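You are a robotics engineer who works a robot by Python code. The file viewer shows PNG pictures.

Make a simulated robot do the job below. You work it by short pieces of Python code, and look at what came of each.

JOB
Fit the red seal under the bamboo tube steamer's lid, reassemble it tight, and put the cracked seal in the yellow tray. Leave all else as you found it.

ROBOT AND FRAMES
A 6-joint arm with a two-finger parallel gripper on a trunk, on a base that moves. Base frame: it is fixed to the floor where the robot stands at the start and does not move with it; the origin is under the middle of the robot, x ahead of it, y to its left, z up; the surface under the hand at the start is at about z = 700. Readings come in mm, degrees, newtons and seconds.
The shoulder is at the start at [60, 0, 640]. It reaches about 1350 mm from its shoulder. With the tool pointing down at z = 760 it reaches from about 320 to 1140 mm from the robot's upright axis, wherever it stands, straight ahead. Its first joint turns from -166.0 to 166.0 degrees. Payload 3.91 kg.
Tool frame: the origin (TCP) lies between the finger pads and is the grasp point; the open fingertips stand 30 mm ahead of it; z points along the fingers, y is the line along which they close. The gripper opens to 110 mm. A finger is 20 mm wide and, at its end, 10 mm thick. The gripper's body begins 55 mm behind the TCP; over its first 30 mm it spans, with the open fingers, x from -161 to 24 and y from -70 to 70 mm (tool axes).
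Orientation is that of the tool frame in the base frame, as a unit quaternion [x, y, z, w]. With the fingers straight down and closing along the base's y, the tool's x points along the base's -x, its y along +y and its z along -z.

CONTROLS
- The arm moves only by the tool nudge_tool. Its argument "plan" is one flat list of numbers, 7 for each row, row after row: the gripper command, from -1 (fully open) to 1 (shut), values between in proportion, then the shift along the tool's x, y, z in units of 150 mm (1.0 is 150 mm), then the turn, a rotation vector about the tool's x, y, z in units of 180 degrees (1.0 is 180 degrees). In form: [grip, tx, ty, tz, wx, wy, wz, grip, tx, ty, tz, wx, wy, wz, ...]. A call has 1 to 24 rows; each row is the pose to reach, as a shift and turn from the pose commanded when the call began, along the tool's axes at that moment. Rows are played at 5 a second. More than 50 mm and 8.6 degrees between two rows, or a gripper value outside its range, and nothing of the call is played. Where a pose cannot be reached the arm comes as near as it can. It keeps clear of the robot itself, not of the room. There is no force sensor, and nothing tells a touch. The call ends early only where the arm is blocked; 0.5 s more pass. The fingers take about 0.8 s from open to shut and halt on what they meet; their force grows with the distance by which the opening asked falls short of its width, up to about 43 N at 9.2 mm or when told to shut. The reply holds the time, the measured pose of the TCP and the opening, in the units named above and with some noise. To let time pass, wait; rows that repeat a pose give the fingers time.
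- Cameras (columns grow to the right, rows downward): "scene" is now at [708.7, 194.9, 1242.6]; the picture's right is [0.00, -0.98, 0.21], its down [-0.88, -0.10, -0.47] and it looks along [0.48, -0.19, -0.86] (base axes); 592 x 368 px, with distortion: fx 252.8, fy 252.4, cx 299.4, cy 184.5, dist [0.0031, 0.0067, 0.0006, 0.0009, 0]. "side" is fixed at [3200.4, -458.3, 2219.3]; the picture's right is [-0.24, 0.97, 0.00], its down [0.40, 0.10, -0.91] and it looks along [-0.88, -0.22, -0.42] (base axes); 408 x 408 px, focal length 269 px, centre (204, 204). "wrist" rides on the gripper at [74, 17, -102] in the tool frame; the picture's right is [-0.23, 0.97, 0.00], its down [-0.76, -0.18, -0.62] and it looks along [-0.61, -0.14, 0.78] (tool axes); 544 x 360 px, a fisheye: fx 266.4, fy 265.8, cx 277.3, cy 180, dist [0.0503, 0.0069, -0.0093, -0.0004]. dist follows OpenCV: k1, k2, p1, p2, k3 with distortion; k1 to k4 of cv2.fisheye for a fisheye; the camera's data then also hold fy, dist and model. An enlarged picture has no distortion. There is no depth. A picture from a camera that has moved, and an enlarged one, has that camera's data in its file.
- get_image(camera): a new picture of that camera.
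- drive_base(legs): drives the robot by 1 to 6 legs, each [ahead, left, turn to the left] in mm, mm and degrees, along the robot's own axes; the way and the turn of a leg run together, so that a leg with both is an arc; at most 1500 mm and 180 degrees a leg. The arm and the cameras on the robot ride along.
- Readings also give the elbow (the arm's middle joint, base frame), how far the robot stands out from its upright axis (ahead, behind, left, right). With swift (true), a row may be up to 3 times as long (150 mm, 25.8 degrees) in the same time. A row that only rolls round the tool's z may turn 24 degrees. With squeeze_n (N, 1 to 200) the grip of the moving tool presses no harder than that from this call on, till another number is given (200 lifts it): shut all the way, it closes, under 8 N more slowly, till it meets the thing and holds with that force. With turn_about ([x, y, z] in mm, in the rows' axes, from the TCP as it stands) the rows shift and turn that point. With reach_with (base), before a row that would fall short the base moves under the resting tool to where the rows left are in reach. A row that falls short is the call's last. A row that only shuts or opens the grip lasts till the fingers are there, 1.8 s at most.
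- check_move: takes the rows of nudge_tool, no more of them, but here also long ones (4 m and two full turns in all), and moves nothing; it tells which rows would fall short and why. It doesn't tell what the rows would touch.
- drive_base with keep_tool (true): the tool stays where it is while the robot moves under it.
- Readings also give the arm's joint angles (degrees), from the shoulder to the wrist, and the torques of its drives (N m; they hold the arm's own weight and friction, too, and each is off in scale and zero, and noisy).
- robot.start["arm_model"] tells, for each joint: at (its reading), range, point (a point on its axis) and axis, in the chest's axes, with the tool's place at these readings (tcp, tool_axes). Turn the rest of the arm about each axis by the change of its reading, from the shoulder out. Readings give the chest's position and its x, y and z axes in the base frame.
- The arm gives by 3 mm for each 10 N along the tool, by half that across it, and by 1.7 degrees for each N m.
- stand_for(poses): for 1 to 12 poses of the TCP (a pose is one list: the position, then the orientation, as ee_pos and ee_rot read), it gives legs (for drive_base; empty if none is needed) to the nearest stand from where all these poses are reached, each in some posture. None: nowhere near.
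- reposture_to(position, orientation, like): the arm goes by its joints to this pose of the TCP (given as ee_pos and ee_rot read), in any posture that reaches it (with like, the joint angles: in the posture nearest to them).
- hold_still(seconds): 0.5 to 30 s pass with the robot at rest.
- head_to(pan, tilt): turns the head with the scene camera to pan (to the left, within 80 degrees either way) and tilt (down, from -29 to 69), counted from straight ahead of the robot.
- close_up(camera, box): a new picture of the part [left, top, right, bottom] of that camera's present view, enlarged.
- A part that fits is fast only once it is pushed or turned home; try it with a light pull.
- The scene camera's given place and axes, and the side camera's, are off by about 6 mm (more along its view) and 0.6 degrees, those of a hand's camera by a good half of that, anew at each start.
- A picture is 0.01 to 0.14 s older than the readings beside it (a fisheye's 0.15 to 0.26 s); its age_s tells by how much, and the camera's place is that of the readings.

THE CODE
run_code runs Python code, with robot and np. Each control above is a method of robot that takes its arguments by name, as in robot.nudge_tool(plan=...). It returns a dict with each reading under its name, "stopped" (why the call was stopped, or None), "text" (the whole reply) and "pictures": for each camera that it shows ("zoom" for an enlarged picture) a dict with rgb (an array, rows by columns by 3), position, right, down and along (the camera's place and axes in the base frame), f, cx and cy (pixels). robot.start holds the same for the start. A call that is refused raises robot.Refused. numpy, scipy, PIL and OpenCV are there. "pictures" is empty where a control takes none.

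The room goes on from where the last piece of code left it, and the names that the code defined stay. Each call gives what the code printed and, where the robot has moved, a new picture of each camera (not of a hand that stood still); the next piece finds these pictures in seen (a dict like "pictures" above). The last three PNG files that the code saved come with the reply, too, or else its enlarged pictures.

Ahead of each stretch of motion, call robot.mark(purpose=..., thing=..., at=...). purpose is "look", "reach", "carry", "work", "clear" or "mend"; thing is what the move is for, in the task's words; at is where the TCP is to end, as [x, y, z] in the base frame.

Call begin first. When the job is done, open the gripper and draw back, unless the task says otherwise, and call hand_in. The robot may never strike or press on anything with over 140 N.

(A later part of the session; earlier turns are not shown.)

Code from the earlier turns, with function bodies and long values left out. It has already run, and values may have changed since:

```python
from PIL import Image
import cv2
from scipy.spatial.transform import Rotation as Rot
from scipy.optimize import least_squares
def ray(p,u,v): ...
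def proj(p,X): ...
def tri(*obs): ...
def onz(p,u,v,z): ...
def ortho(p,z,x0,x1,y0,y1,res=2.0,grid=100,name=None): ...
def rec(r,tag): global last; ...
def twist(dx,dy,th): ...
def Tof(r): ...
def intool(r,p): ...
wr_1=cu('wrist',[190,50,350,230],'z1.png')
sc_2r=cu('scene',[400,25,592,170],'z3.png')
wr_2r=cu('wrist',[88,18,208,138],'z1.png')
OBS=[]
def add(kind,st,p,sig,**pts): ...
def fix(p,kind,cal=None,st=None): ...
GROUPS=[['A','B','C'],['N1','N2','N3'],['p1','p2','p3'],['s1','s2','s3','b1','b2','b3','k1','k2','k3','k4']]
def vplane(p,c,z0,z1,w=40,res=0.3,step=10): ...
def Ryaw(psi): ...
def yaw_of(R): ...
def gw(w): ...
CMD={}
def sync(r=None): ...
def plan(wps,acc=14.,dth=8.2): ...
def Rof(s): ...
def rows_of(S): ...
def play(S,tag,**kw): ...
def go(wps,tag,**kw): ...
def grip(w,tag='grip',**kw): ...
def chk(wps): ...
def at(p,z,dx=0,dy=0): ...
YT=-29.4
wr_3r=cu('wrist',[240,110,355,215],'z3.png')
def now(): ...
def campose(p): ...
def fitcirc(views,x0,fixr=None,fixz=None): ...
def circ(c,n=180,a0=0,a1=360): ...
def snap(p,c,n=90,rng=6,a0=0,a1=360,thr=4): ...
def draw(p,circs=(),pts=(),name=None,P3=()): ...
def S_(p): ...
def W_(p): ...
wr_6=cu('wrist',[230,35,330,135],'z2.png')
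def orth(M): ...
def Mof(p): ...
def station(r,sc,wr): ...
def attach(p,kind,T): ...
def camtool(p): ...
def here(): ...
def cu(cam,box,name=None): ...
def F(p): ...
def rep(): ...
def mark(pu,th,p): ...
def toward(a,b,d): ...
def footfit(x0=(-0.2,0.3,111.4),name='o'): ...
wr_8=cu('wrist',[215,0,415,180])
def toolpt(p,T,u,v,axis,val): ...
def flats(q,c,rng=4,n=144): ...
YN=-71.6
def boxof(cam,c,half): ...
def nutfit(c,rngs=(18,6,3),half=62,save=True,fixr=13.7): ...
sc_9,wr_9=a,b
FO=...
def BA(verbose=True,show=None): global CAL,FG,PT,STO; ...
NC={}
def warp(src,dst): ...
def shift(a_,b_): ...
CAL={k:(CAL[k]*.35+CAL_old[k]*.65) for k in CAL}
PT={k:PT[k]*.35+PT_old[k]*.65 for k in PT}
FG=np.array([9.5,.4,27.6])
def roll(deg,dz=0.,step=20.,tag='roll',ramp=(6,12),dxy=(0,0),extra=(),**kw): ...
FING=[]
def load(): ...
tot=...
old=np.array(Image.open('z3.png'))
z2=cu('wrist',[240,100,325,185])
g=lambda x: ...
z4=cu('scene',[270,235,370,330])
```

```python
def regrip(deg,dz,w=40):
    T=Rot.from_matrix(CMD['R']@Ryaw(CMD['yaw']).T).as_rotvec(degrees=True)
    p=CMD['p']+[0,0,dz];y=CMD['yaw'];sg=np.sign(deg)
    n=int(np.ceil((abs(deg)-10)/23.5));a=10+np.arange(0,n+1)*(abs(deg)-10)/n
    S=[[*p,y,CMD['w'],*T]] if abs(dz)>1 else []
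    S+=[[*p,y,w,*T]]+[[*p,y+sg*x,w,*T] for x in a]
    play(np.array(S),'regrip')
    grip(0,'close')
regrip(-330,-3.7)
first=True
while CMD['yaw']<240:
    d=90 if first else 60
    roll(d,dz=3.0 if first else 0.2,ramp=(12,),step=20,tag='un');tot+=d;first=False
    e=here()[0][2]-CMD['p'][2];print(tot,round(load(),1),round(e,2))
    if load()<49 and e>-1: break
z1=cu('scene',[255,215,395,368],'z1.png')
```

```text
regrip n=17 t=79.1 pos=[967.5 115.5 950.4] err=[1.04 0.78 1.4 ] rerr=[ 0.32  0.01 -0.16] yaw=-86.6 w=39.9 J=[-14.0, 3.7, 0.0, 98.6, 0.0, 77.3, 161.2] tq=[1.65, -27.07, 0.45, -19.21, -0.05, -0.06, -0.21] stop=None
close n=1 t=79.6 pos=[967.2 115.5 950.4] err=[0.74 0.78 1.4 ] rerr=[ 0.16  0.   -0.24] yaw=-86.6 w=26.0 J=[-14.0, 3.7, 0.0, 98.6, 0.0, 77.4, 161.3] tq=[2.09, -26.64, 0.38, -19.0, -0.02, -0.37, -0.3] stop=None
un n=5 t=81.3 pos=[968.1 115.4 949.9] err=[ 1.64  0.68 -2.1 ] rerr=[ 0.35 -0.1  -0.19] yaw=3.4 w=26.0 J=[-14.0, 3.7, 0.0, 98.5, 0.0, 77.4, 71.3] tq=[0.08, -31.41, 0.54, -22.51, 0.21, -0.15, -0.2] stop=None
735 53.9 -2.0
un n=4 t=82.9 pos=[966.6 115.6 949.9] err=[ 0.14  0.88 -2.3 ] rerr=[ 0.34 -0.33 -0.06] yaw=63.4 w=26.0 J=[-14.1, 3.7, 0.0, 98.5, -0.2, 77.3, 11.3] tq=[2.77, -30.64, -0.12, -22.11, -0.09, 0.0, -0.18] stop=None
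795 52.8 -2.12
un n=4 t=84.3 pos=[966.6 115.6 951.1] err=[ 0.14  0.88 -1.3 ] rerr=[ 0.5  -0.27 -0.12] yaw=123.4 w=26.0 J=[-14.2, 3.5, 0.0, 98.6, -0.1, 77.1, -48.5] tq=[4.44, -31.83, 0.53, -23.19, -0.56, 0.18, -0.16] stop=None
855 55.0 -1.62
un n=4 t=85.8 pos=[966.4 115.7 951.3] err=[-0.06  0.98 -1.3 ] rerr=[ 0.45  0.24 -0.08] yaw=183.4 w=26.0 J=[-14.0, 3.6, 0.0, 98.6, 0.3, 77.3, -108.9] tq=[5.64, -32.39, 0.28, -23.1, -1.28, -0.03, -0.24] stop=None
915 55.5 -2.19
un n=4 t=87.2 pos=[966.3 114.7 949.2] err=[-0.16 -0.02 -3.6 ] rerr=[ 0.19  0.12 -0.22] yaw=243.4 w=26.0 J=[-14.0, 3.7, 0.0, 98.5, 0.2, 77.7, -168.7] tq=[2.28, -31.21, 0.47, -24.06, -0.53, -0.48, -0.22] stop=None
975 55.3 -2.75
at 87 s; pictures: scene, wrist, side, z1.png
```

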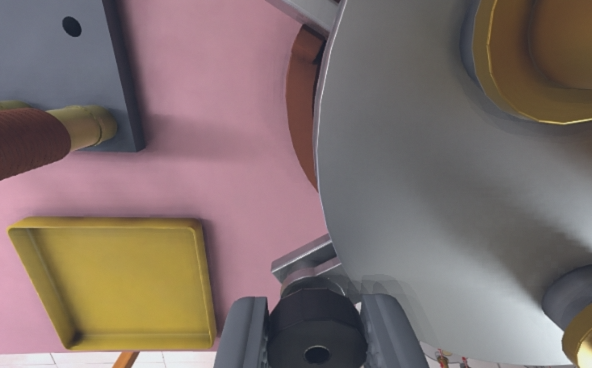

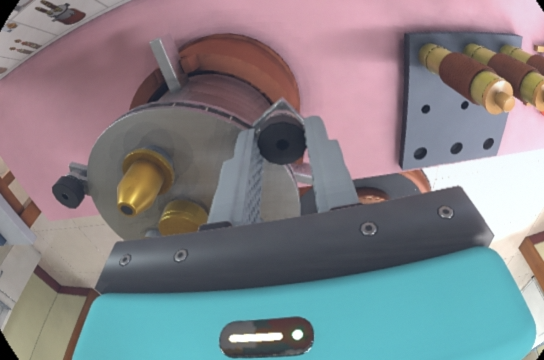

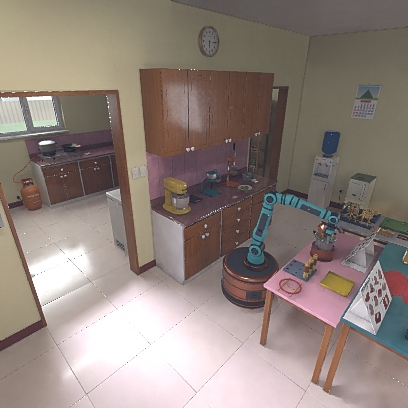

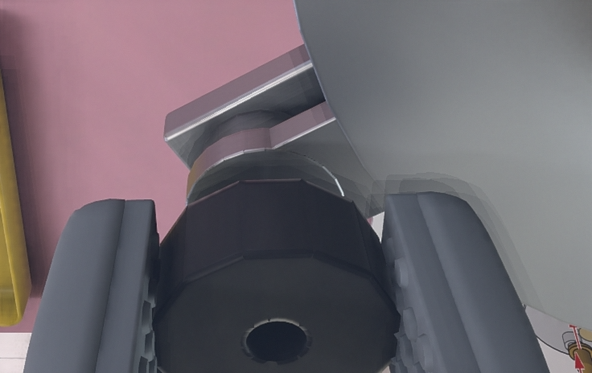

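```python
regrip(-330,-3.0)
first=True
while CMD['yaw']<240:
    d=90 if first else 60
    roll(d,dz=3.0 if first else 0.2,ramp=(12,),step=20,tag='un');tot+=d;first=False
    e=here()[0][2]-CMD['p'][2];print(tot,round(load(),1),round(e,2))
    if load()<49 and e>-1: break
z1=cu('scene',[255,215,395,368],'z1.png')
```

```text
regrip n=17 t=91.4 pos=[968.9 115.4 951.5] err=[2.44 0.68 1.7 ] rerr=[ 0.09 -0.24 -0.32] yaw=-86.6 w=40.1 J=[-14.0, 3.7, 0.0, 98.5, 0.0, 77.4, 161.4] tq=[1.23, -26.89, 0.16, -19.77, 0.05, -0.11, -0.31] stop=None
close n=1 t=91.9 pos=[967.4 115.7 951.4] err=[0.94 0.98 1.6 ] rerr=[ 0.09 -0.24 -0.32] yaw=-86.6 w=26.0 J=[-14.0, 3.7, 0.0, 98.4, -0.1, 77.5, 161.5] tq=[2.31, -27.98, 0.38, -20.06, -0.6, -0.43, -0.11] stop=None
un n=5 t=93.7 pos=[966.8 114.2 951.3] err=[ 0.34 -0.52 -1.5 ] rerr=[ 0.23 -0.11 -0.19] yaw=3.4 w=26.0 J=[-14.0, 3.6, 0.0, 98.4, 0.0, 77.5, 71.3] tq=[1.83, -30.68, 0.32, -22.83, -0.03, 0.0, -0.25] stop=None
1065 53.5 -1.63
un n=4 t=95.1 pos=[966.4 114.1 951.7] err=[-0.06 -0.62 -1.3 ] rerr=[ 0.28 -0.23 -0.22] yaw=63.4 w=26.0 J=[-14.1, 3.6, 0.0, 98.4, -0.1, 77.5, 11.4] tq=[2.09, -31.32, 0.05, -22.71, -0.1, -0.2, -0.25] stop=None
1125 54.0 -1.67
un n=4 t=96.5 pos=[966.3 114.6 951.3] err=[-0.16 -0.12 -1.9 ] rerr=[ 0.1  -0.05 -0.37] yaw=123.4 w=26.0 J=[-14.1, 3.7, 0.0, 98.3, 0.0, 77.7, -48.4] tq=[2.22, -30.97, 0.41, -22.63, -0.08, -0.1, -0.21] stop=None
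1185 53.6 -2.0
un n=4 t=97.9 pos=[966.2 116.7 952.8] err=[-0.26  1.98 -0.6 ] rerr=[ 0.   -0.11  0.27] yaw=183.4 w=26.0 J=[-14.1, 3.7, 0.0, 98.4, -0.1, 77.6, -109.0] tq=[2.59, -31.56, 0.18, -24.02, -0.33, -0.18, -0.2] stop=None
1245 55.6 -1.63
un n=4 t=99.3 pos=[966.6 116.7 952.7] err=[ 0.14  1.98 -0.9 ] rerr=[ 0.16 -0.04 -0.06] yaw=243.4 w=26.0 J=[-14.1, 3.7, 0.0, 98.3, -0.1, 77.6, -168.8] tq=[2.15, -31.05, 0.41, -24.17, -0.36, -0.76, -0.25] stop=None
1305 55.2 -1.94
at 99 s; pictures: scene, wrist, side, z1.png
```

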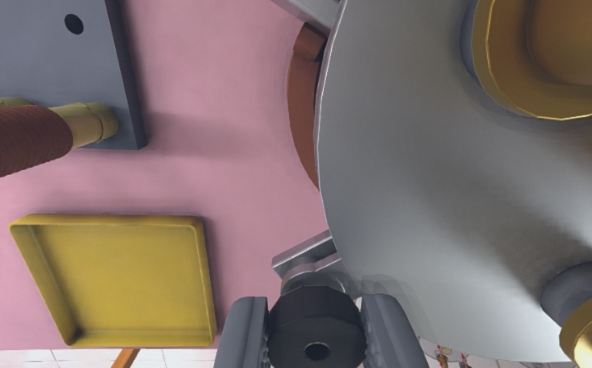

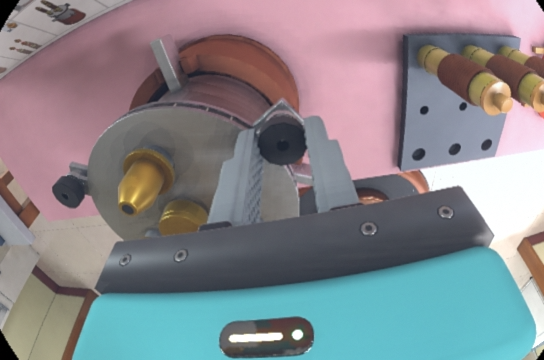

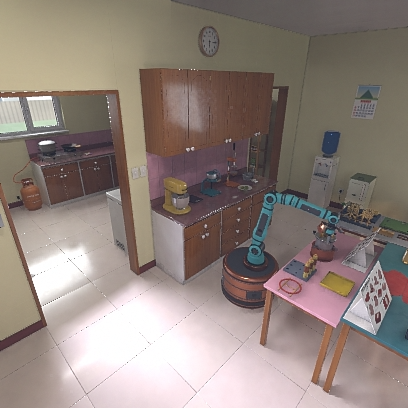

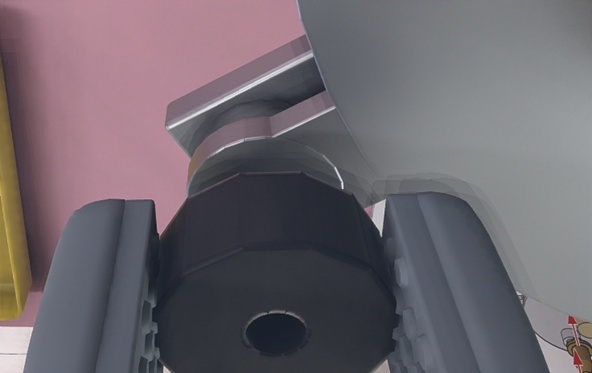

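```python
prev=z2
z2=cu('wrist',[240,100,325,185])
g=lambda x:(255*(x/255.)**0.55).astype(np.uint8)
Image.fromarray(np.hstack([g(prev['rgb']),g(z2['rgb'])])).save('o1.png')
z5=cu('scene',[270,235,370,330]);Image.fromarray(np.vstack([g(z4['rgb']),g(z5['rgb'])])).save('o2.png')
Image.fromarray(np.hstack([g(wr_9['rgb']),g(cv2.resize(sc_9['rgb'],(863,544)))])).save('o3.png')
```

```text
at 99 s; pictures: o1.png, o2.png, o3.png
```

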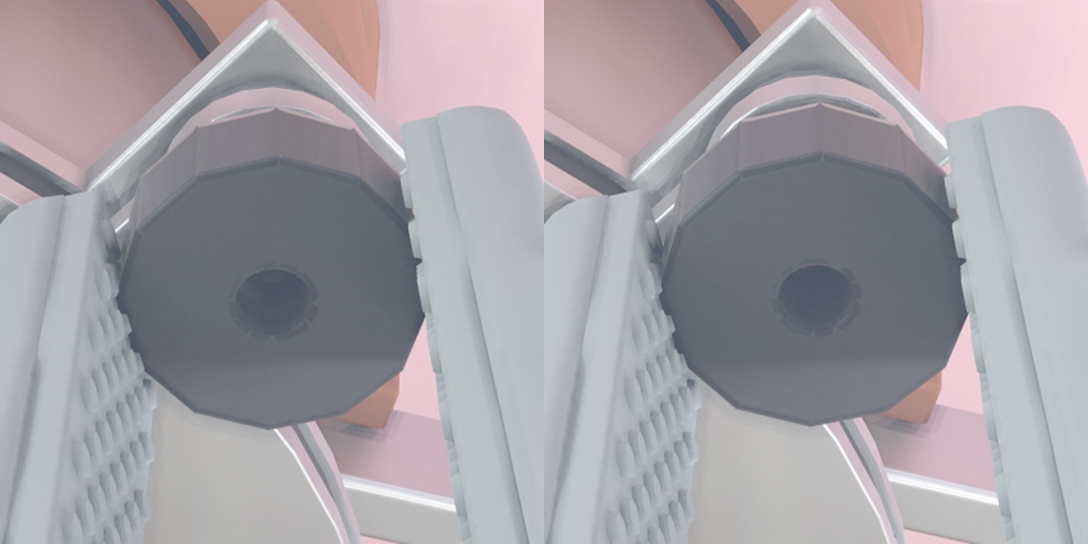

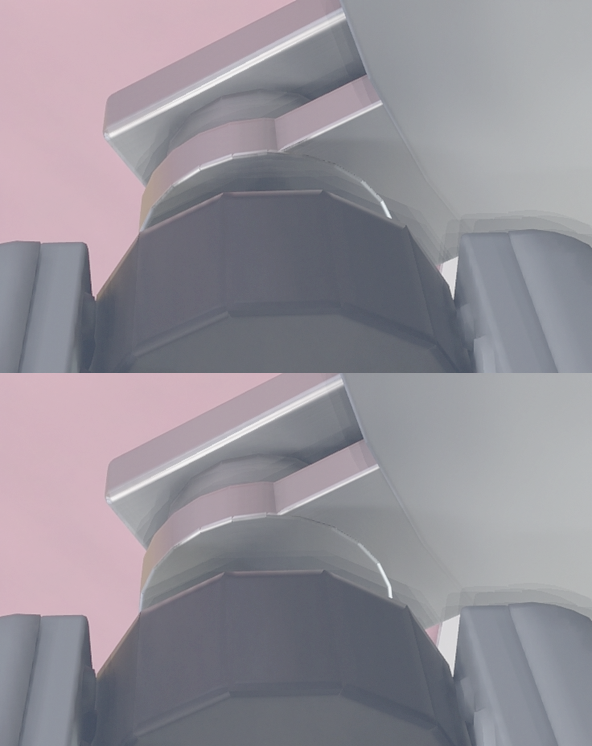

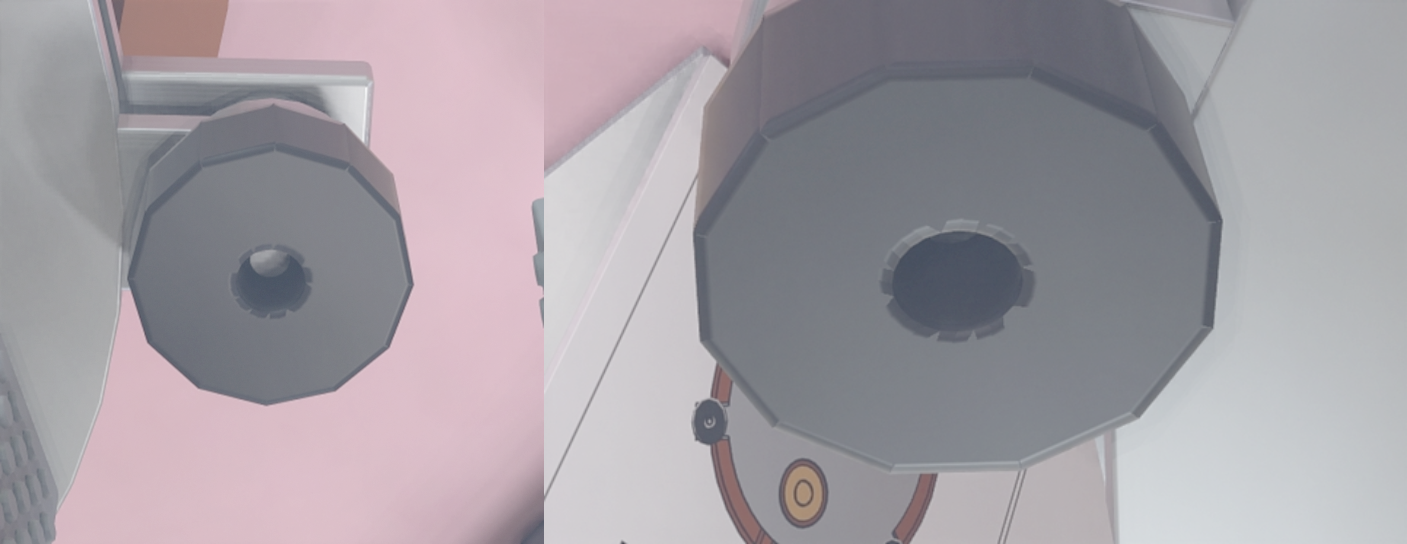

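```python
regrip(-330,-3.0)
first=True
while CMD['yaw']<240:
    d=90 if first else 60
    roll(d,dz=3.0 if first else 0.2,ramp=(12,),step=20,tag='un');tot+=d;first=False
    e=here()[0][2]-CMD['p'][2];print(tot,round(load(),1),round(e,2))
    if load()<49.5 and e>-0.8: break
z1=cu('scene',[255,215,395,368],'z1.png')
```

```text
regrip n=17 t=103.5 pos=[968.4 115.6 950.9] err=[1.94 0.88 0.3 ] rerr=[ 0.17 -0.16 -0.16] yaw=-86.6 w=39.8 J=[-14.0, 3.7, 0.0, 98.4, 0.0, 77.4, 161.3] tq=[1.83, -27.25, 0.44, -19.35, 0.01, -0.03, -0.26] stop=None
close n=1 t=104.0 pos=[968.3 115.7 951.1] err=[1.84 0.98 0.5 ] rerr=[ 0.08 -0.08 -0.24] yaw=-86.6 w=26.1 J=[-14.0, 3.7, 0.0, 98.4, 0.0, 77.5, 161.3] tq=[1.89, -26.94, 0.61, -20.29, 0.05, -0.05, -0.24] stop=None
un n=5 t=105.7 pos=[966.5 116.5 952.5] err=[ 0.04  1.78 -1.1 ] rerr=[-0.11 -0.12 -0.19] yaw=3.4 w=26.1 J=[-14.1, 3.7, 0.0, 98.2, -0.2, 77.8, 71.4] tq=[1.32, -31.36, 0.35, -21.98, -0.21, -0.26, -0.22] stop=None
1395 53.3 -1.0
un n=4 t=107.1 pos=[967.6 114.3 954.3] err=[ 1.14 -0.42  0.5 ] rerr=[ 0.22 -0.13 -0.06] yaw=63.4 w=26.1 J=[-14.1, 3.6, 0.0, 98.2, -0.1, 77.7, 11.3] tq=[1.32, -27.88, 0.26, -19.28, -0.07, -0.16, -0.2] stop=None
1455 47.2 -0.06
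at 107 s; pictures: scene, wrist, side, z1.png
```

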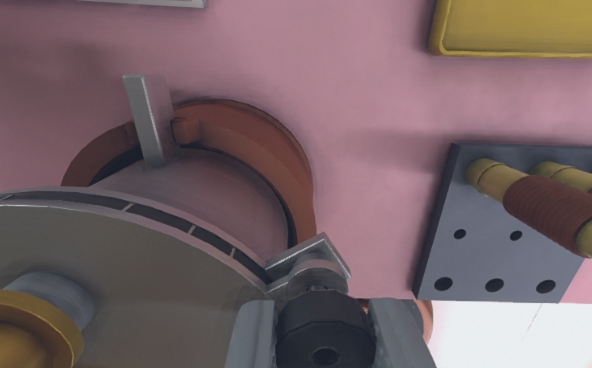

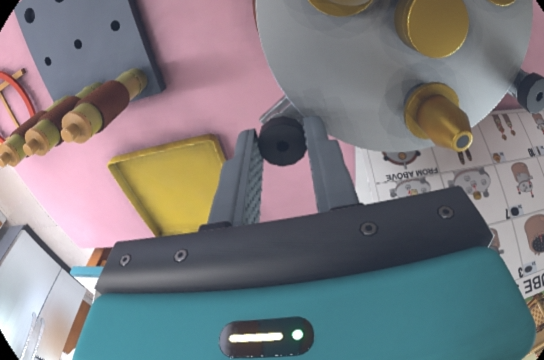

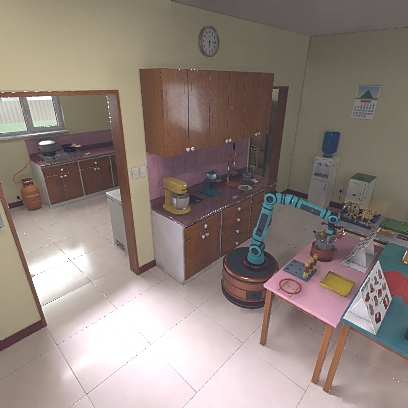

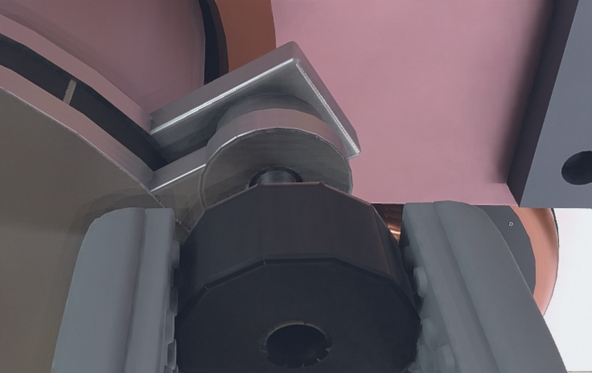

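```python
rows=[]
for p,w in FING:
    a_=cv2.resize(p['rgb'][145:195,130:190],None,fx=4,fy=4,interpolation=cv2.INTER_CUBIC);b_=cv2.resize(p['rgb'][145:195,410:470],None,fx=4,fy=4,interpolation=cv2.INTER_CUBIC)
    im=np.vstack([g(a_),g(b_)]);cv2.putText(im,'%d'%yaw_of(p['T'][1]),(3,15),0,.5,(255,255,0),1);rows.append(im)
Image.fromarray(np.hstack(rows)).save('o1.png')
```

```text
at 107 s; pictures: o1.png
```

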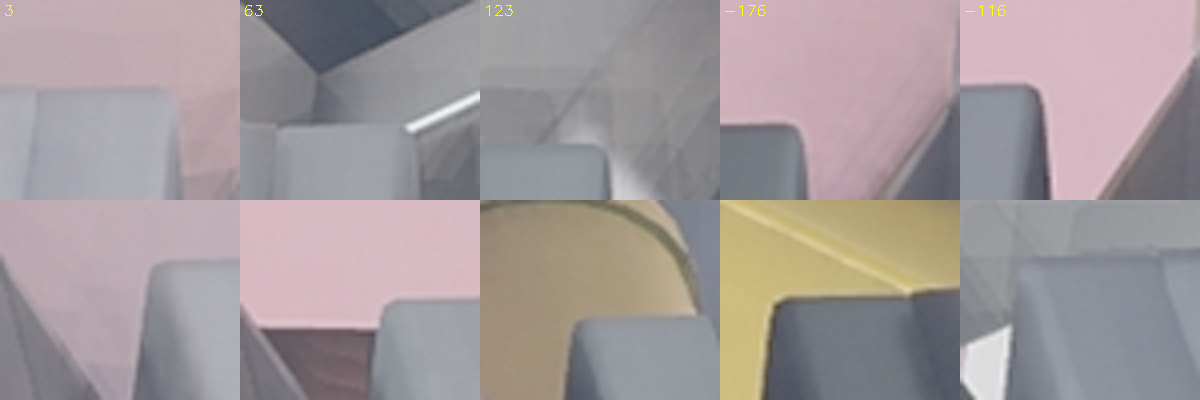

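```python
for (p,w),L_,R_ in zip(FING,[(173,89),(172,126),(125,145),(80,124),(80,86)],[(153,62),(143,100),(94,117),(56,98),(57,59)]):
    FO+=[(p,w,-1,1,130+L_[0]/4-.4,145+L_[1]/4-.4,1.),(p,w,-1,-1,410+R_[0]/4-.4,145+R_[1]/4-.4,1.)]
CAL['sw']=np.zeros(6)
def fix(p,kind,cal=None,st=None):
    cal=cal or CAL;k='scene' if kind=='scene0' else kind;c=cal[k]
    M=Mof(p);q=dict(p);pos=p['position']+M@c[:3];M=M@Rot.from_rotvec(np.radians(c[3:])).as_matrix()
    for s in ([cal['sw']] if k=='scene' else [])+([st] if st is not None else []):
        pos=pos+s[:3];M=Rot.from_rotvec(np.radians(s[3:])).as_matrix()@M
    q['position']=pos;q['right'],q['down'],q['along']=M.T
    return q
def BA(verbose=True,show=None):
    global CAL,PT,FG,STO
    names=sorted({o[3] for o in OBS})
    names=[n for n in names if sum(o[3]==n for o in OBS)>1]
    sts=sorted({o[1] for o in OBS if o[0]!='side'})
    X0=[PT[n] if n in PT else tri(*[(fix(o[2],o[0]),o[4],o[5]) for o in OBS if o[3]==n])[0] for n in names]
    x0=np.concatenate([CAL['scene'],CAL['wrist'],CAL['side'],CAL['sw'],[9.5,.5,28,0],np.zeros(6*len(sts)),np.ravel(X0)])
    byp={}
    for o in OBS:
        if o[3] in names: byp.setdefault(id(o[2]),[]).append(o)
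    def unp(x):
        cal={'scene':x[:6],'wrist':x[6:12],'side':x[12:18],'sw':x[18:24]};fg=x[24:28]
        S={s:x[28+6*i:34+6*i] for i,s in enumerate(sts)}
        P={n:x[28+6*len(sts)+3*i:31+6*len(sts)+3*i] for i,n in enumerate(names)}
        return cal,fg,S,P
    def res(x,det=False):
        cal,fg,S,P=unp(x);r=[]
        for os_ in byp.values():
            k,st,p=os_[0][:3];q=fix(p,k,cal,None if k=='side' else S[st])
            E=proj(q,[P[o[3]] for o in os_])-[o[4:6] for o in os_];sg=np.array([o[6] for o in os_])[:,None]*(2 if st in (0,1) else 1)
            r+=list((E/sg).ravel())
            if det and k!='side':
                for o,e in zip(os_,E):
                    if np.abs(e).max()>1.5*o[6]: print('  ',k,st,o[3],e)
        for p,w,sx,sy,u,v,sg in FO:
            t,R=p['T'];e=(proj(fix(p,p['kind'],cal),t+R@np.array([fg[0]*sx,(w/2+fg[1]+(fg[3] if w<30 else 0))*sy,fg[2]]))[0]-[u,v]);r+=list(e/sg)
            if det: print('   f',p['kind'],w,e)
        r+=list(cal['scene']/[6,6,10,.6,.6,.6])+list(cal['wrist']/[3,3,5,.35,.35,.35])+list(cal['side']/[6,6,10,.6,.6,.6])+list(cal['sw']/[3,3,3,.2,.2,.2])
        r+=list((fg-[10,.5,29,0])/[1,1,1,.5])
        for s in sts: r+=list(S[s]/([2,2,1,.15,.15,.2] if s in (0,1) else [.5,.5,.5,.06,.06,.06]))
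        for g_ in GROUPS:
            z=np.array([P[n][2] for n in g_ if n in P])
            if len(z): r+=list((z-z.mean())/.3)
        return np.array(r)
    o=least_squares(res,x0,loss='soft_l1',x_scale='jac',max_nfev=30)
    CAL,FG,STO,PT=unp(o.x)
    if verbose:
        res(o.x,True)
        with np.printoptions(precision=2):
            print(CAL,FG);print(STO)
        for n in (show or names): print(n,PT[n])
add('scene',2,sc_2r,1.5,k4b=(102,343));add('wrist',2,wr_2r,1.5,k4b=(369,114));add('wrist',3,wr_3r,1.5,k4b=(28,170),k1b=(463,78));add('wrist',2,wr_2r,1.5,k1b=(517,448));add('wrist',6,wr_6,3,k1b=(378,5))
BA(show=['N1','N2','N3','nB','nC','cap','A','B','C','p1','s1','k4','k4b','k1','k1b'])
```

```text
scene0 0 B [-3.3 -0.8]
   wrist 2 p2 [-0.5  2.1]
   wrist 2 p3 [-0.6  2.2]
   wrist 2 k1 [ 1.9 -0.6]
   wrist 2 k1b [ 0.7 -4.8]
   scene0 0 k2 [-2.4  0.2]
   f scene 109.9 [-2.4  0.7]
   f scene 109.9 [0.1 2.2]
   f scene 109.9 [ 1.7 -0.6]
   f scene 109.9 [0.5 4.2]
   f wrist 109.9 [1.9 0.8]
   f wrist 109.9 [-1.3 -4.9]
   f wrist 109.9 [-0.3 -0.4]
   f scene 46.3 [ 0.  -0.1]
   f scene 46.3 [-0.4  0.1]
   f scene 46.3 [-0.3  0.6]
   f scene 46.3 [-0.6 -0.4]
   f wrist 46.3 [ 0.  -0.3]
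   f wrist 46.3 [ 0.9 -4.6]
   f wrist 46.3 [-1.   0.3]
   f scene 26.0 [-0.2 -0.4]
   f scene 26.0 [-0.2  0. ]
   f scene 26.0 [-0.1  0. ]
   f scene 26.0 [0.1 0.2]
   f scene 26.0 [ 0.2 -0.3]
   f scene 26.0 [0.1 0.4]
   f scene 26.0 [ 0.1 -0.2]
   f scene 26.0 [-0.6  0.1]
   f scene 26.0 [ 0.1 -0.4]
   f scene 26.0 [1.1 0.1]
{'scene': array([-5.79,  0.02,  5.54,  0.12,  0.56,  0.94]), 'wrist': array([-2.87,  1.14, -3.64, -0.05, -0.13,  0.23]), 'side': array([ 2.38,  0.45,  4.4 , -0.23, -0.19, -0.51]), 'sw': array([-0.67,  1.17, -1.5 , -0.01, -0.01, -0.13])} [ 9.53  0.73 28.98  0.08]
{0: array([-0.51,  0.01,  0.15, -0.01, -0.02, -0.02]), 1: array([ 2.4 ,  0.59,  0.48,  0.03, -0.07,  0.04]), 2: array([-0.11, -0.1 ,  0.57,  0.02,  0.  ,  0.  ]), 3: array([-0.22,  0.31, -0.34,  0.03,  0.02,  0.01]), 6: array([ 0.2 , -0.06, -0.03, -0.01, -0.03,  0.  ]), 7: array([ 0.04, -0.13,  0.12, -0.  , -0.  ,  0.01]), 8: array([ 0.17,  0.31, -0.34, -0.  , -0.01,  0.  ]), 9: array([-0.13, -0.37, -0.04, -0.02,  0.01, -0.01])}
N1 [816.3  16.2 927.7]
N2 [805.  196.4 927.8]
N3 [966.5 116.2 927.8]
nB [891.   66.2 961.1]
nC [885.7 156.2 961.2]
cap [862.8 109.7 932.6]
A [ 810.3  105.9 1087.8]
B [ 891.5   66.2 1087.8]
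C [ 885.3  155.6 1087.7]
p1 [1130.    -1.6  732.8]
s1 [1090.4  -70.5  717.8]
k4 [1010.1 -150.9  717.8]
k4b [1009.7 -150.6  703.1]
k1 [1118.9   39.9  717.8]
k1b [1118.8   39.8  699. ]
at 107 s; pictures: none, as the robot has not moved
```

```python
U=np.array([np.cos(np.radians(YT)),np.sin(np.radians(YT))]);V=np.array([-U[1],U[0]])
def uv(u,v): return u*U+v*V
print('handle tip',(lambda X:(X,X[:2]@U,X[:2]@V))(tri((fix(wr_1,'wrist',None,STO[1]),298,92),(fix(wr_8,'wrist',None,STO[8]),51,133))[0]))
SPOT={'N3':uv(345,412),'N1':uv(400,412),'N2':uv(455,412)}
c,a,b=nutfit([*here()[0][:2],here()[0][2]-19],save=False,rngs=(8,4,3))
xy=SPOT['N3'];p0=CMD['p'].copy()
mark('carry','lid nut',at(xy,730))
go([dict(p=at(p0,968),v=8),dict(p=at(p0,1010),r=28,v=25),dict(p=at(xy,1010),r=110),dict(p=at(xy,750),v=40),dict(p=at(xy,729),v=9)],'setN3');rep()
z1=cu('scene',[215,215,420,368],'z1.png')
```

```text
handle tip (array([738.4,  99.8, 819. ]), np.float64(594.2822689246558), np.float64(449.40284941753583))
nut [967.58 114.37 934.75  13.7 ] 0.11 in tool [ 0.23 -0.06 18.98]
setN3 n=24 t=112.2 pos=[504.1 191.2 734.7] err=[1.28 1.62 5.7 ] rerr=[ 0.38 -0.17 -0.22] yaw=63.4 w=26.1 J=[-52.8, 20.1, 0.0, 100.4, -0.5, 59.1, 50.3] tq=[0.34, -31.94, 0.21, -12.85, 0.28, -0.49, -0.16] stop=None
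station [504.09 190.92 734.07] -cmd [1.27 1.34 5.07] rot [ 0.38 -0.21 -0.18]
at 112 s; pictures: scene, wrist, side, z1.png
```

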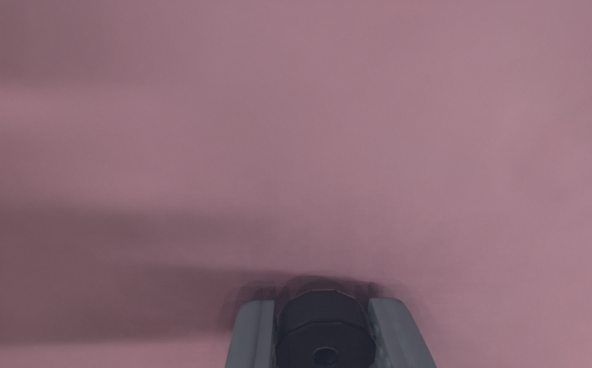

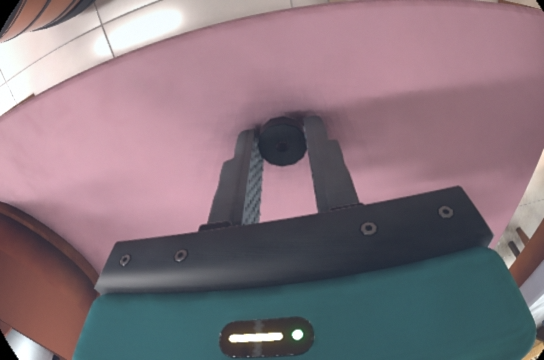

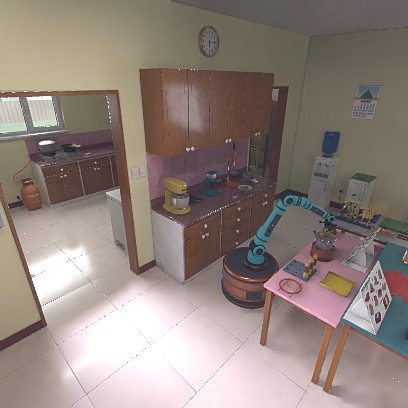

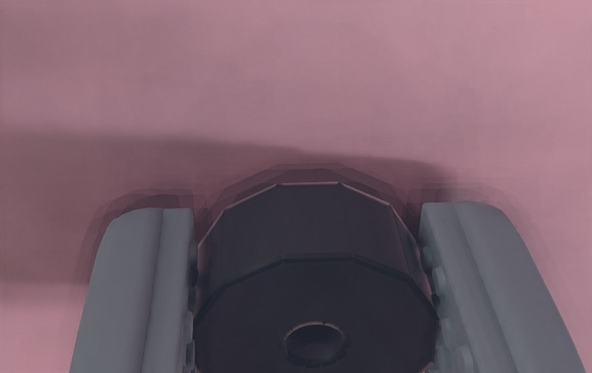

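```python
mark('clear','lid nut',at(xy,780))
go([dict(p=at(xy,732.5),w=46,v=5)],'open')
mark('reach','lid nut',at(PT['N1'],947))
tgt=PT['N1'][:2]+[-0.3,-0.7]
go([dict(p=at(xy,790),r=25,v=25),dict(p=at(toward(xy,tgt,110),1005),yaw=0,r=70),dict(p=at(tgt,1005),yaw=YN,r=22),dict(p=at(tgt,968),v=18)],'hoverN1');rep()
c,a,b=nutfit(PT['N1'])
```

```text
open n=1 t=113.1 pos=[503.8 191.  732.2] err=[ 0.98  1.42 -0.3 ] rerr=[ 0.28 -0.23 -0.31] yaw=63.4 w=46.0 J=[-52.7, 20.2, 0.0, 100.5, -0.4, 58.9, 50.2] tq=[1.39, -41.52, 0.1, -17.58, -0.04, -0.12, -0.19] stop=None
hoverN1 n=21 t=117.8 pos=[818.6  18.2 968.6] err=[2.58 2.68 0.6 ] rerr=[ 0.46 -0.34 -0.01] yaw=-71.6 w=46.0 J=[-27.5, -8.0, 0.0, 108.9, -0.3, 78.6, 159.7] tq=[1.08, -16.95, 0.8, -19.08, -0.02, -0.13, -0.21] stop=None
station [818.01  18.14 967.96] -cmd [ 1.99  2.61 -0.04] rot [ 0.32 -0.29 -0.07]
nut [817.45  16.77 927.75  13.7 ] 0.13 in tool [-1.27 -1.23 40.19]
at 118 s; pictures: scene, wrist, side, o1.png, o2.png
```

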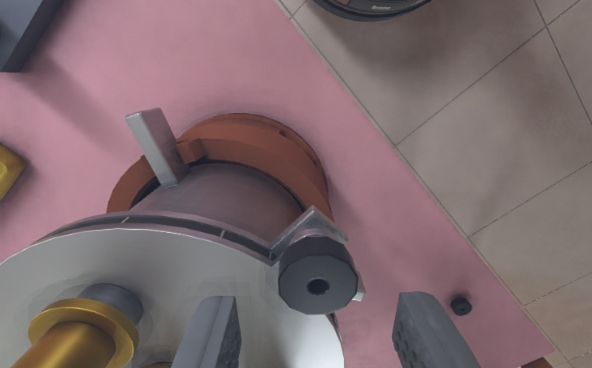

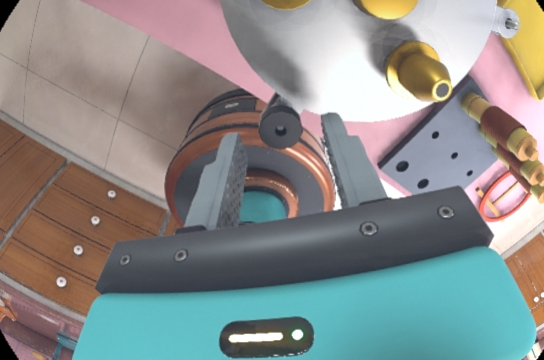

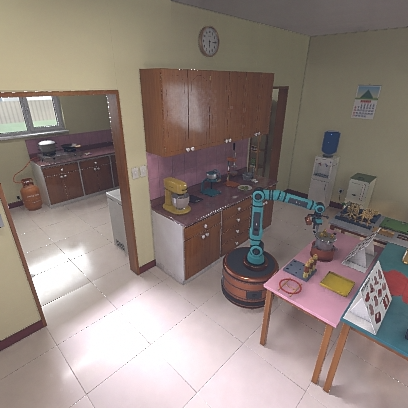

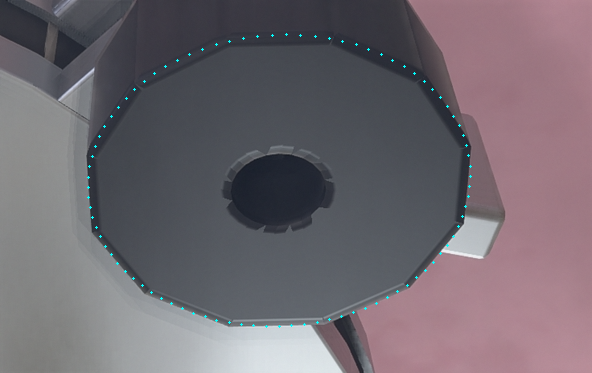

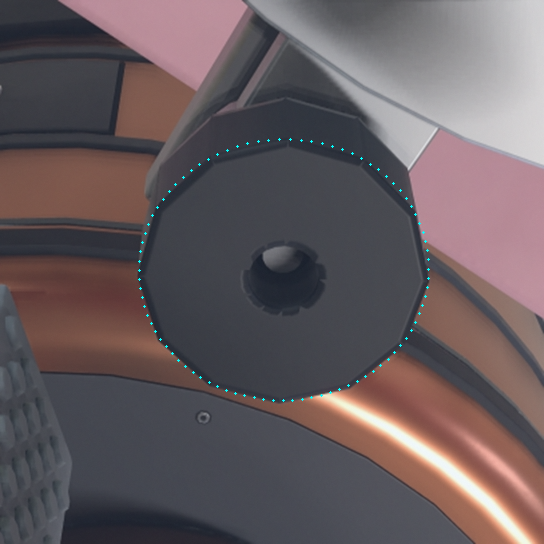

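```python
def unscrew(n):
    mark('work','lid nut',NC[n])
    grip(0,'close');rep()
    assert 25<last['width']<28
    for i in range(4):
        roll(300,dz=0.75,step=23,ramp=(6,12) if i==0 else (12,),tag='un%d'%i)
        assert 25<last['width']<28 and abs(last['joint torques'][6])<0.8
        regrip(-300,0)
        assert 25<last['width']<28
    roll(270,dz=3.6,step=23,ramp=(12,),tag='un4');rep();print('load',load())
NC['N1']=at([815.5,14.4],946.5)
go([dict(p=NC['N1'],v=12)],'atN1');rep()
sc_stud=cu('wrist',[470,0,544,60],'z2.png')
unscrew('N1')
z1=cu('scene',[255,215,395,368],'z1.png')
```

```text
atN1 n=3 t=118.9 pos=[816.8  14.9 947.2] err=[1.3 0.5 0.7] rerr=[ 0.21 -0.29 -0.01] yaw=-71.6 w=46.0 J=[-27.6, -7.9, 0.0, 111.1, -0.3, 76.4, 159.8] tq=[1.33, -16.86, 0.43, -19.14, 0.0, -0.14, -0.16] stop=None
station [816.49  15.99 946.89] -cmd [0.99 1.59 0.39] rot [ 0.26 -0.3  -0.03]
close n=1 t=119.4 pos=[817.   15.  947.1] err=[1.5 0.6 0.6] rerr=[ 0.21 -0.29 -0.01] yaw=-71.6 w=26.1 J=[-27.6, -7.9, 0.0, 111.1, -0.4, 76.4, 159.8] tq=[0.7, -16.55, 0.04, -18.72, 0.27, -0.04, -0.21] stop=None
station [816.7   16.11 946.76] -cmd [1.2  1.71 0.26] rot [ 0.24 -0.32 -0.03]
un0 n=15 t=123.1 pos=[816.9  16.  948.9] err=[1.4  1.6  1.65] rerr=[ 0.26 -0.01  0.12] yaw=228.4 w=26.1 J=[-27.5, -7.9, 0.0, 111.0, 0.0, 76.6, -140.6] tq=[0.64, -15.7, 0.75, -16.99, 0.42, 0.3, -0.15] stop=None
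regrip n=15 t=127.0 pos=[815.8  14.7 946.2] err=[ 0.3   0.3  -1.05] rerr=[ 0.12 -0.23 -0.01] yaw=-71.6 w=40.0 J=[-27.6, -7.9, 0.0, 111.1, -0.3, 76.5, 159.7] tq=[1.97, -15.79, 0.47, -19.62, 0.14, 0.06, -0.22] stop=None
close n=1 t=127.5 pos=[815.5  14.6 946.6] err=[ 0.    0.2  -0.65] rerr=[ 0.12 -0.23 -0.01] yaw=-71.6 w=26.2 J=[-27.6, -7.9, 0.0, 111.1, -0.4, 76.6, 159.8] tq=[0.32, -17.63, 0.05, -19.43, 0.27, -0.01, -0.16] stop=None
un1 n=14 t=131.0 pos=[816.   14.1 947.9] err=[ 0.5 -0.3 -0.1] rerr=[ 0.05 -0.1  -0.09] yaw=228.4 w=26.2 J=[-27.5, -7.9, 0.0, 111.0, 0.0, 76.7, -140.2] tq=[2.89, -14.9, 0.39, -20.18, -0.56, -0.72, -0.15] stop=None
regrip n=15 t=134.9 pos=[815.8  14.2 948. ] err=[ 0.3 -0.2  0. ] rerr=[ 0.24 -0.45 -0.17] yaw=-71.6 w=40.0 J=[-27.7, -8.0, 0.0, 111.1, -0.5, 76.6, 160.0] tq=[1.53, -15.73, 0.6, -19.4, 0.09, 0.02, -0.22] stop=None
close n=1 t=135.4 pos=[816.1  14.3 948.2] err=[ 0.6 -0.1  0.2] rerr=[ 0.24 -0.45 -0.17] yaw=-71.6 w=26.0 J=[-27.7, -8.0, 0.0, 111.0, -0.4, 76.6, 160.0] tq=[1.59, -16.52, 0.52, -20.52, -0.05, 0.06, -0.17] stop=None
un2 n=14 t=138.9 pos=[815.3  15.3 949.4] err=[-0.2   0.9   0.65] rerr=[ 0.3  -0.12 -0.14] yaw=228.4 w=26.0 J=[-27.5, -8.0, 0.0, 110.9, 0.0, 76.7, -140.1] tq=[1.25, -15.99, 0.21, -18.59, 0.18, 0.25, -0.13] stop=None
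regrip n=15 t=142.8 pos=[816.4  15.  948.8] err=[0.9  0.6  0.05] rerr=[ 0.4  -0.43 -0.01] yaw=-71.6 w=40.2 J=[-27.6, -8.0, 0.0, 110.9, -0.3, 76.6, 159.7] tq=[2.07, -15.9, 0.36, -19.75, 0.1, 0.0, -0.21] stop=None
close n=1 t=143.3 pos=[816.2  14.9 948.8] err=[0.7  0.5  0.05] rerr=[ 0.21 -0.29 -0.01] yaw=-71.6 w=26.0 J=[-27.6, -7.9, 0.0, 110.9, -0.3, 76.7, 159.8] tq=[0.52, -16.78, 0.52, -18.65, 0.22, -0.06, -0.21] stop=None
un3 n=14 t=146.8 pos=[816.1  15.5 948.9] err=[ 0.6  1.1 -0.6] rerr=[ 0.1   0.05 -0.14] yaw=228.4 w=26.0 J=[-27.5, -8.0, 0.0, 110.8, 0.0, 76.8, -140.3] tq=[-0.05, -16.42, 0.37, -18.38, 0.59, 0.28, -0.19] stop=None
regrip n=15 t=150.7 pos=[814.7  15.1 948.4] err=[-0.8  0.7 -1.1] rerr=[ 0.12 -0.23  0.15] yaw=-71.6 w=40.3 J=[-27.7, -7.9, 0.0, 110.9, -0.3, 76.8, 159.8] tq=[2.12, -15.96, 0.49, -19.72, 0.16, 0.05, -0.19] stop=None
close n=1 t=151.2 pos=[814.9  15.2 948.3] err=[-0.6  0.8 -1.2] rerr=[ 0.35 -0.11  0.08] yaw=-71.6 w=26.0 J=[-27.6, -8.0, 0.0, 111.0, -0.2, 76.6, 159.6] tq=[2.02, -15.78, 0.48, -18.97, 0.04, 0.21, -0.23] stop=None
un4 n=13 t=154.5 pos=[815.1  14.5 953.6] err=[-0.4  0.1  0.5] rerr=[ 0.17 -0.32 -0.23] yaw=198.4 w=26.0 J=[-27.8, -8.1, 0.0, 110.5, -0.4, 77.2, -109.7] tq=[1.05, -15.85, 0.24, -18.85, 0.28, 0.14, -0.23] stop=None
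station [816.01  14.64 953.33] -cmd [0.51 0.24 0.23] rot [ 0.19 -0.35 -0.3 ]
load 34.7
at 154 s; pictures: scene, wrist, side, z2.png, z1.png
```

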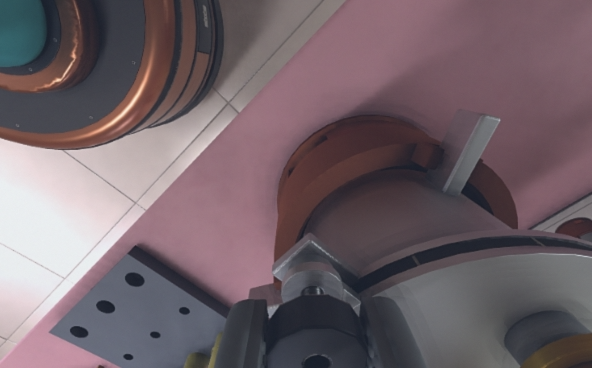

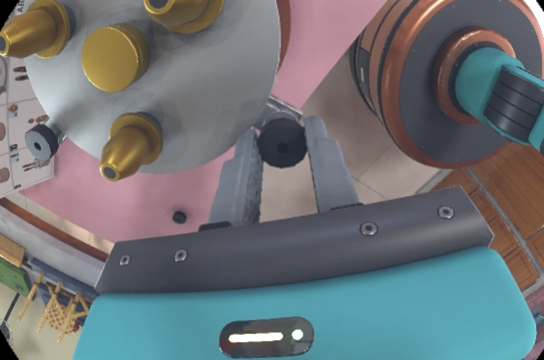

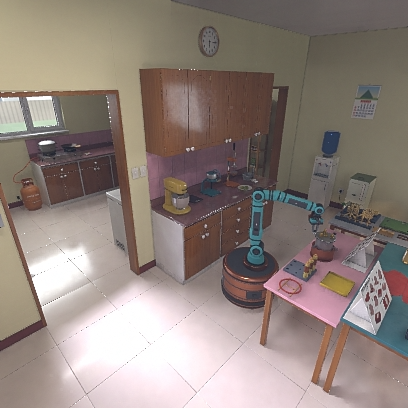

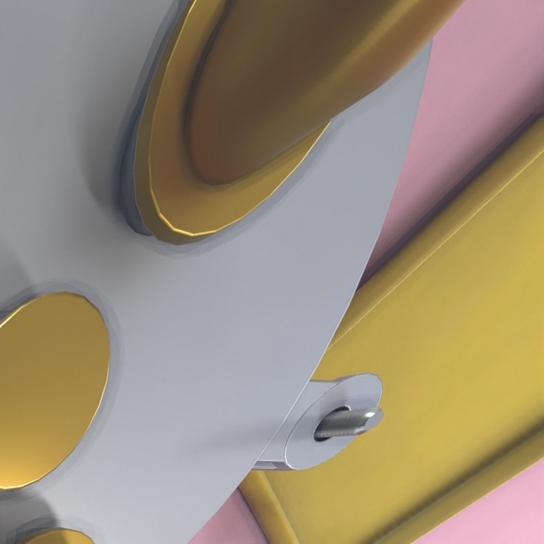

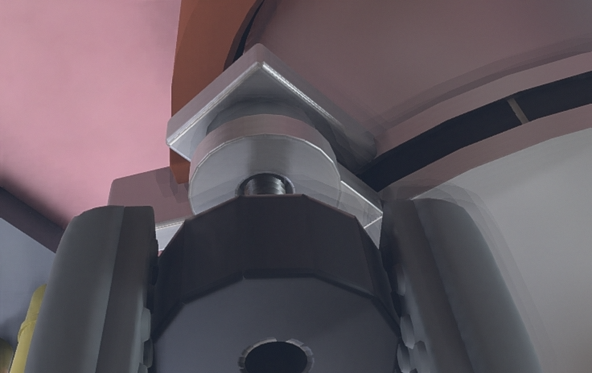

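```python
def held_nut():
    T=here();c,a,b=nutfit(T[0]+T[1]@np.array([0,0,19.]),save=False,rngs=(10,4,3));return T[1].T@(c[:3]-T[0])
h=held_nut()
xy=SPOT['N1'];p0=CMD['p'].copy()
mark('carry','lid nut',at(xy,733))
go([dict(p=at(p0,968),v=8),dict(p=at(p0,1005),r=25,v=25),dict(p=at(xy,1005),yaw=120,r=110),dict(p=at(xy,775),yaw=63.4,v=40),dict(p=at(xy,748),v=22),dict(p=at(xy,732.3+h[2]-19),v=8)],'setN1');rep()
z1=cu('scene',[130,180,420,368],'z1.png')
```

```text
nut [815.97  14.78 935.66  13.7 ] 0.1 in tool [-0.12 -0.13 17.67]
setN1 n=24 t=159.6 pos=[551.4 165.  733.3] err=[0.66 2.42 2.33] rerr=[ 0.18 -0.29  0.2 ] yaw=63.4 w=26.0 J=[-50.0, 16.6, 0.0, 105.7, -0.4, 57.4, 47.1] tq=[2.04, -36.89, -0.01, -16.43, 0.01, -0.22, -0.16] stop=None
station [551.88 164.44 731.88] -cmd [1.14 1.87 0.92] rot [ 0.11 -0.27  0.18]
at 160 s; pictures: scene, wrist, side, z1.png
```

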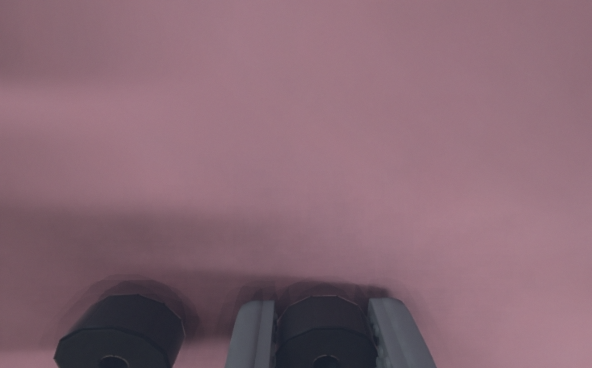

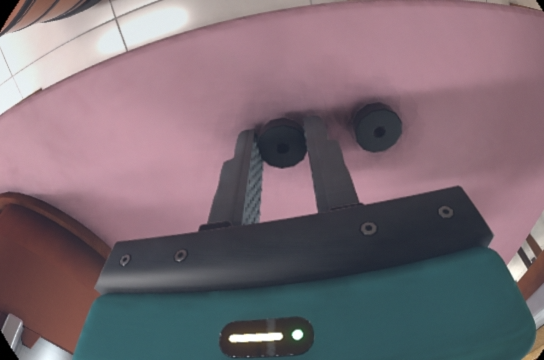

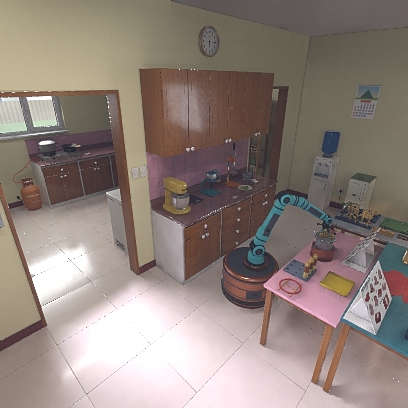

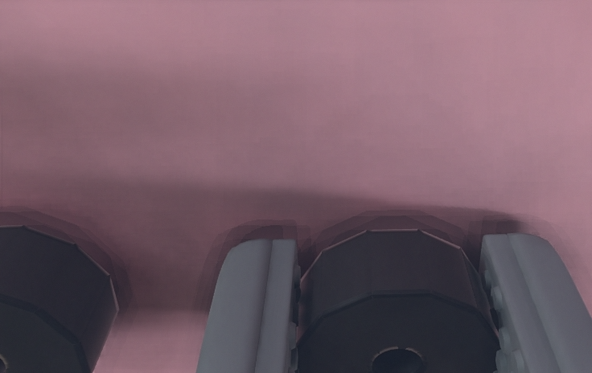

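```python
SPOTZ={'N3':732.3,'N1':CMD['p'][2]}
mark('clear','lid nut',at(xy,780))
grip(42,'open')
mark('reach','lid nut',at(PT['N2'],947))
tgt=PT['N2'][:2]+[-0.6,-1.2]
go([dict(p=at(xy,790),r=25,v=25),dict(p=at(toward(xy,tgt,70),1005),yaw=0,w=46,r=70),dict(p=at(tgt,1005),yaw=YN,r=22),dict(p=at(tgt,968),v=18)],'hoverN2');rep()
c,a,b=nutfit(PT['N2'])
```

```text
open n=1 t=160.2 pos=[552.6 163.9 731.5] err=[1.86 1.32 0.53] rerr=[ 0.02 -0.26 -0.31] yaw=63.4 w=42.2 J=[-50.0, 16.6, 0.0, 105.8, -0.3, 57.4, 47.6] tq=[1.52, -38.31, 0.32, -17.52, -0.02, -0.12, -0.2] stop=None
hoverN2 n=21 t=165.1 pos=[804.2 195.8 969.5] err=[-0.16  0.55  1.5 ] rerr=[ 0.19 -0.13 -0.01] yaw=-71.6 w=46.4 J=[-29.1, 9.0, 0.0, 90.0, -0.2, 80.6, 161.2] tq=[0.76, -32.14, 0.08, -19.17, -0.03, -0.09, -0.22] stop=None
station [804.64 196.76 969.57] -cmd [0.28 1.51 1.57] rot [ 0.14 -0.15 -0.03]
nut [805.12 195.62 928.51  13.7 ] 0.13 in tool [-1.3  -0.04 41.06]
at 165 s; pictures: scene, wrist, side, o1.png, o2.png
```

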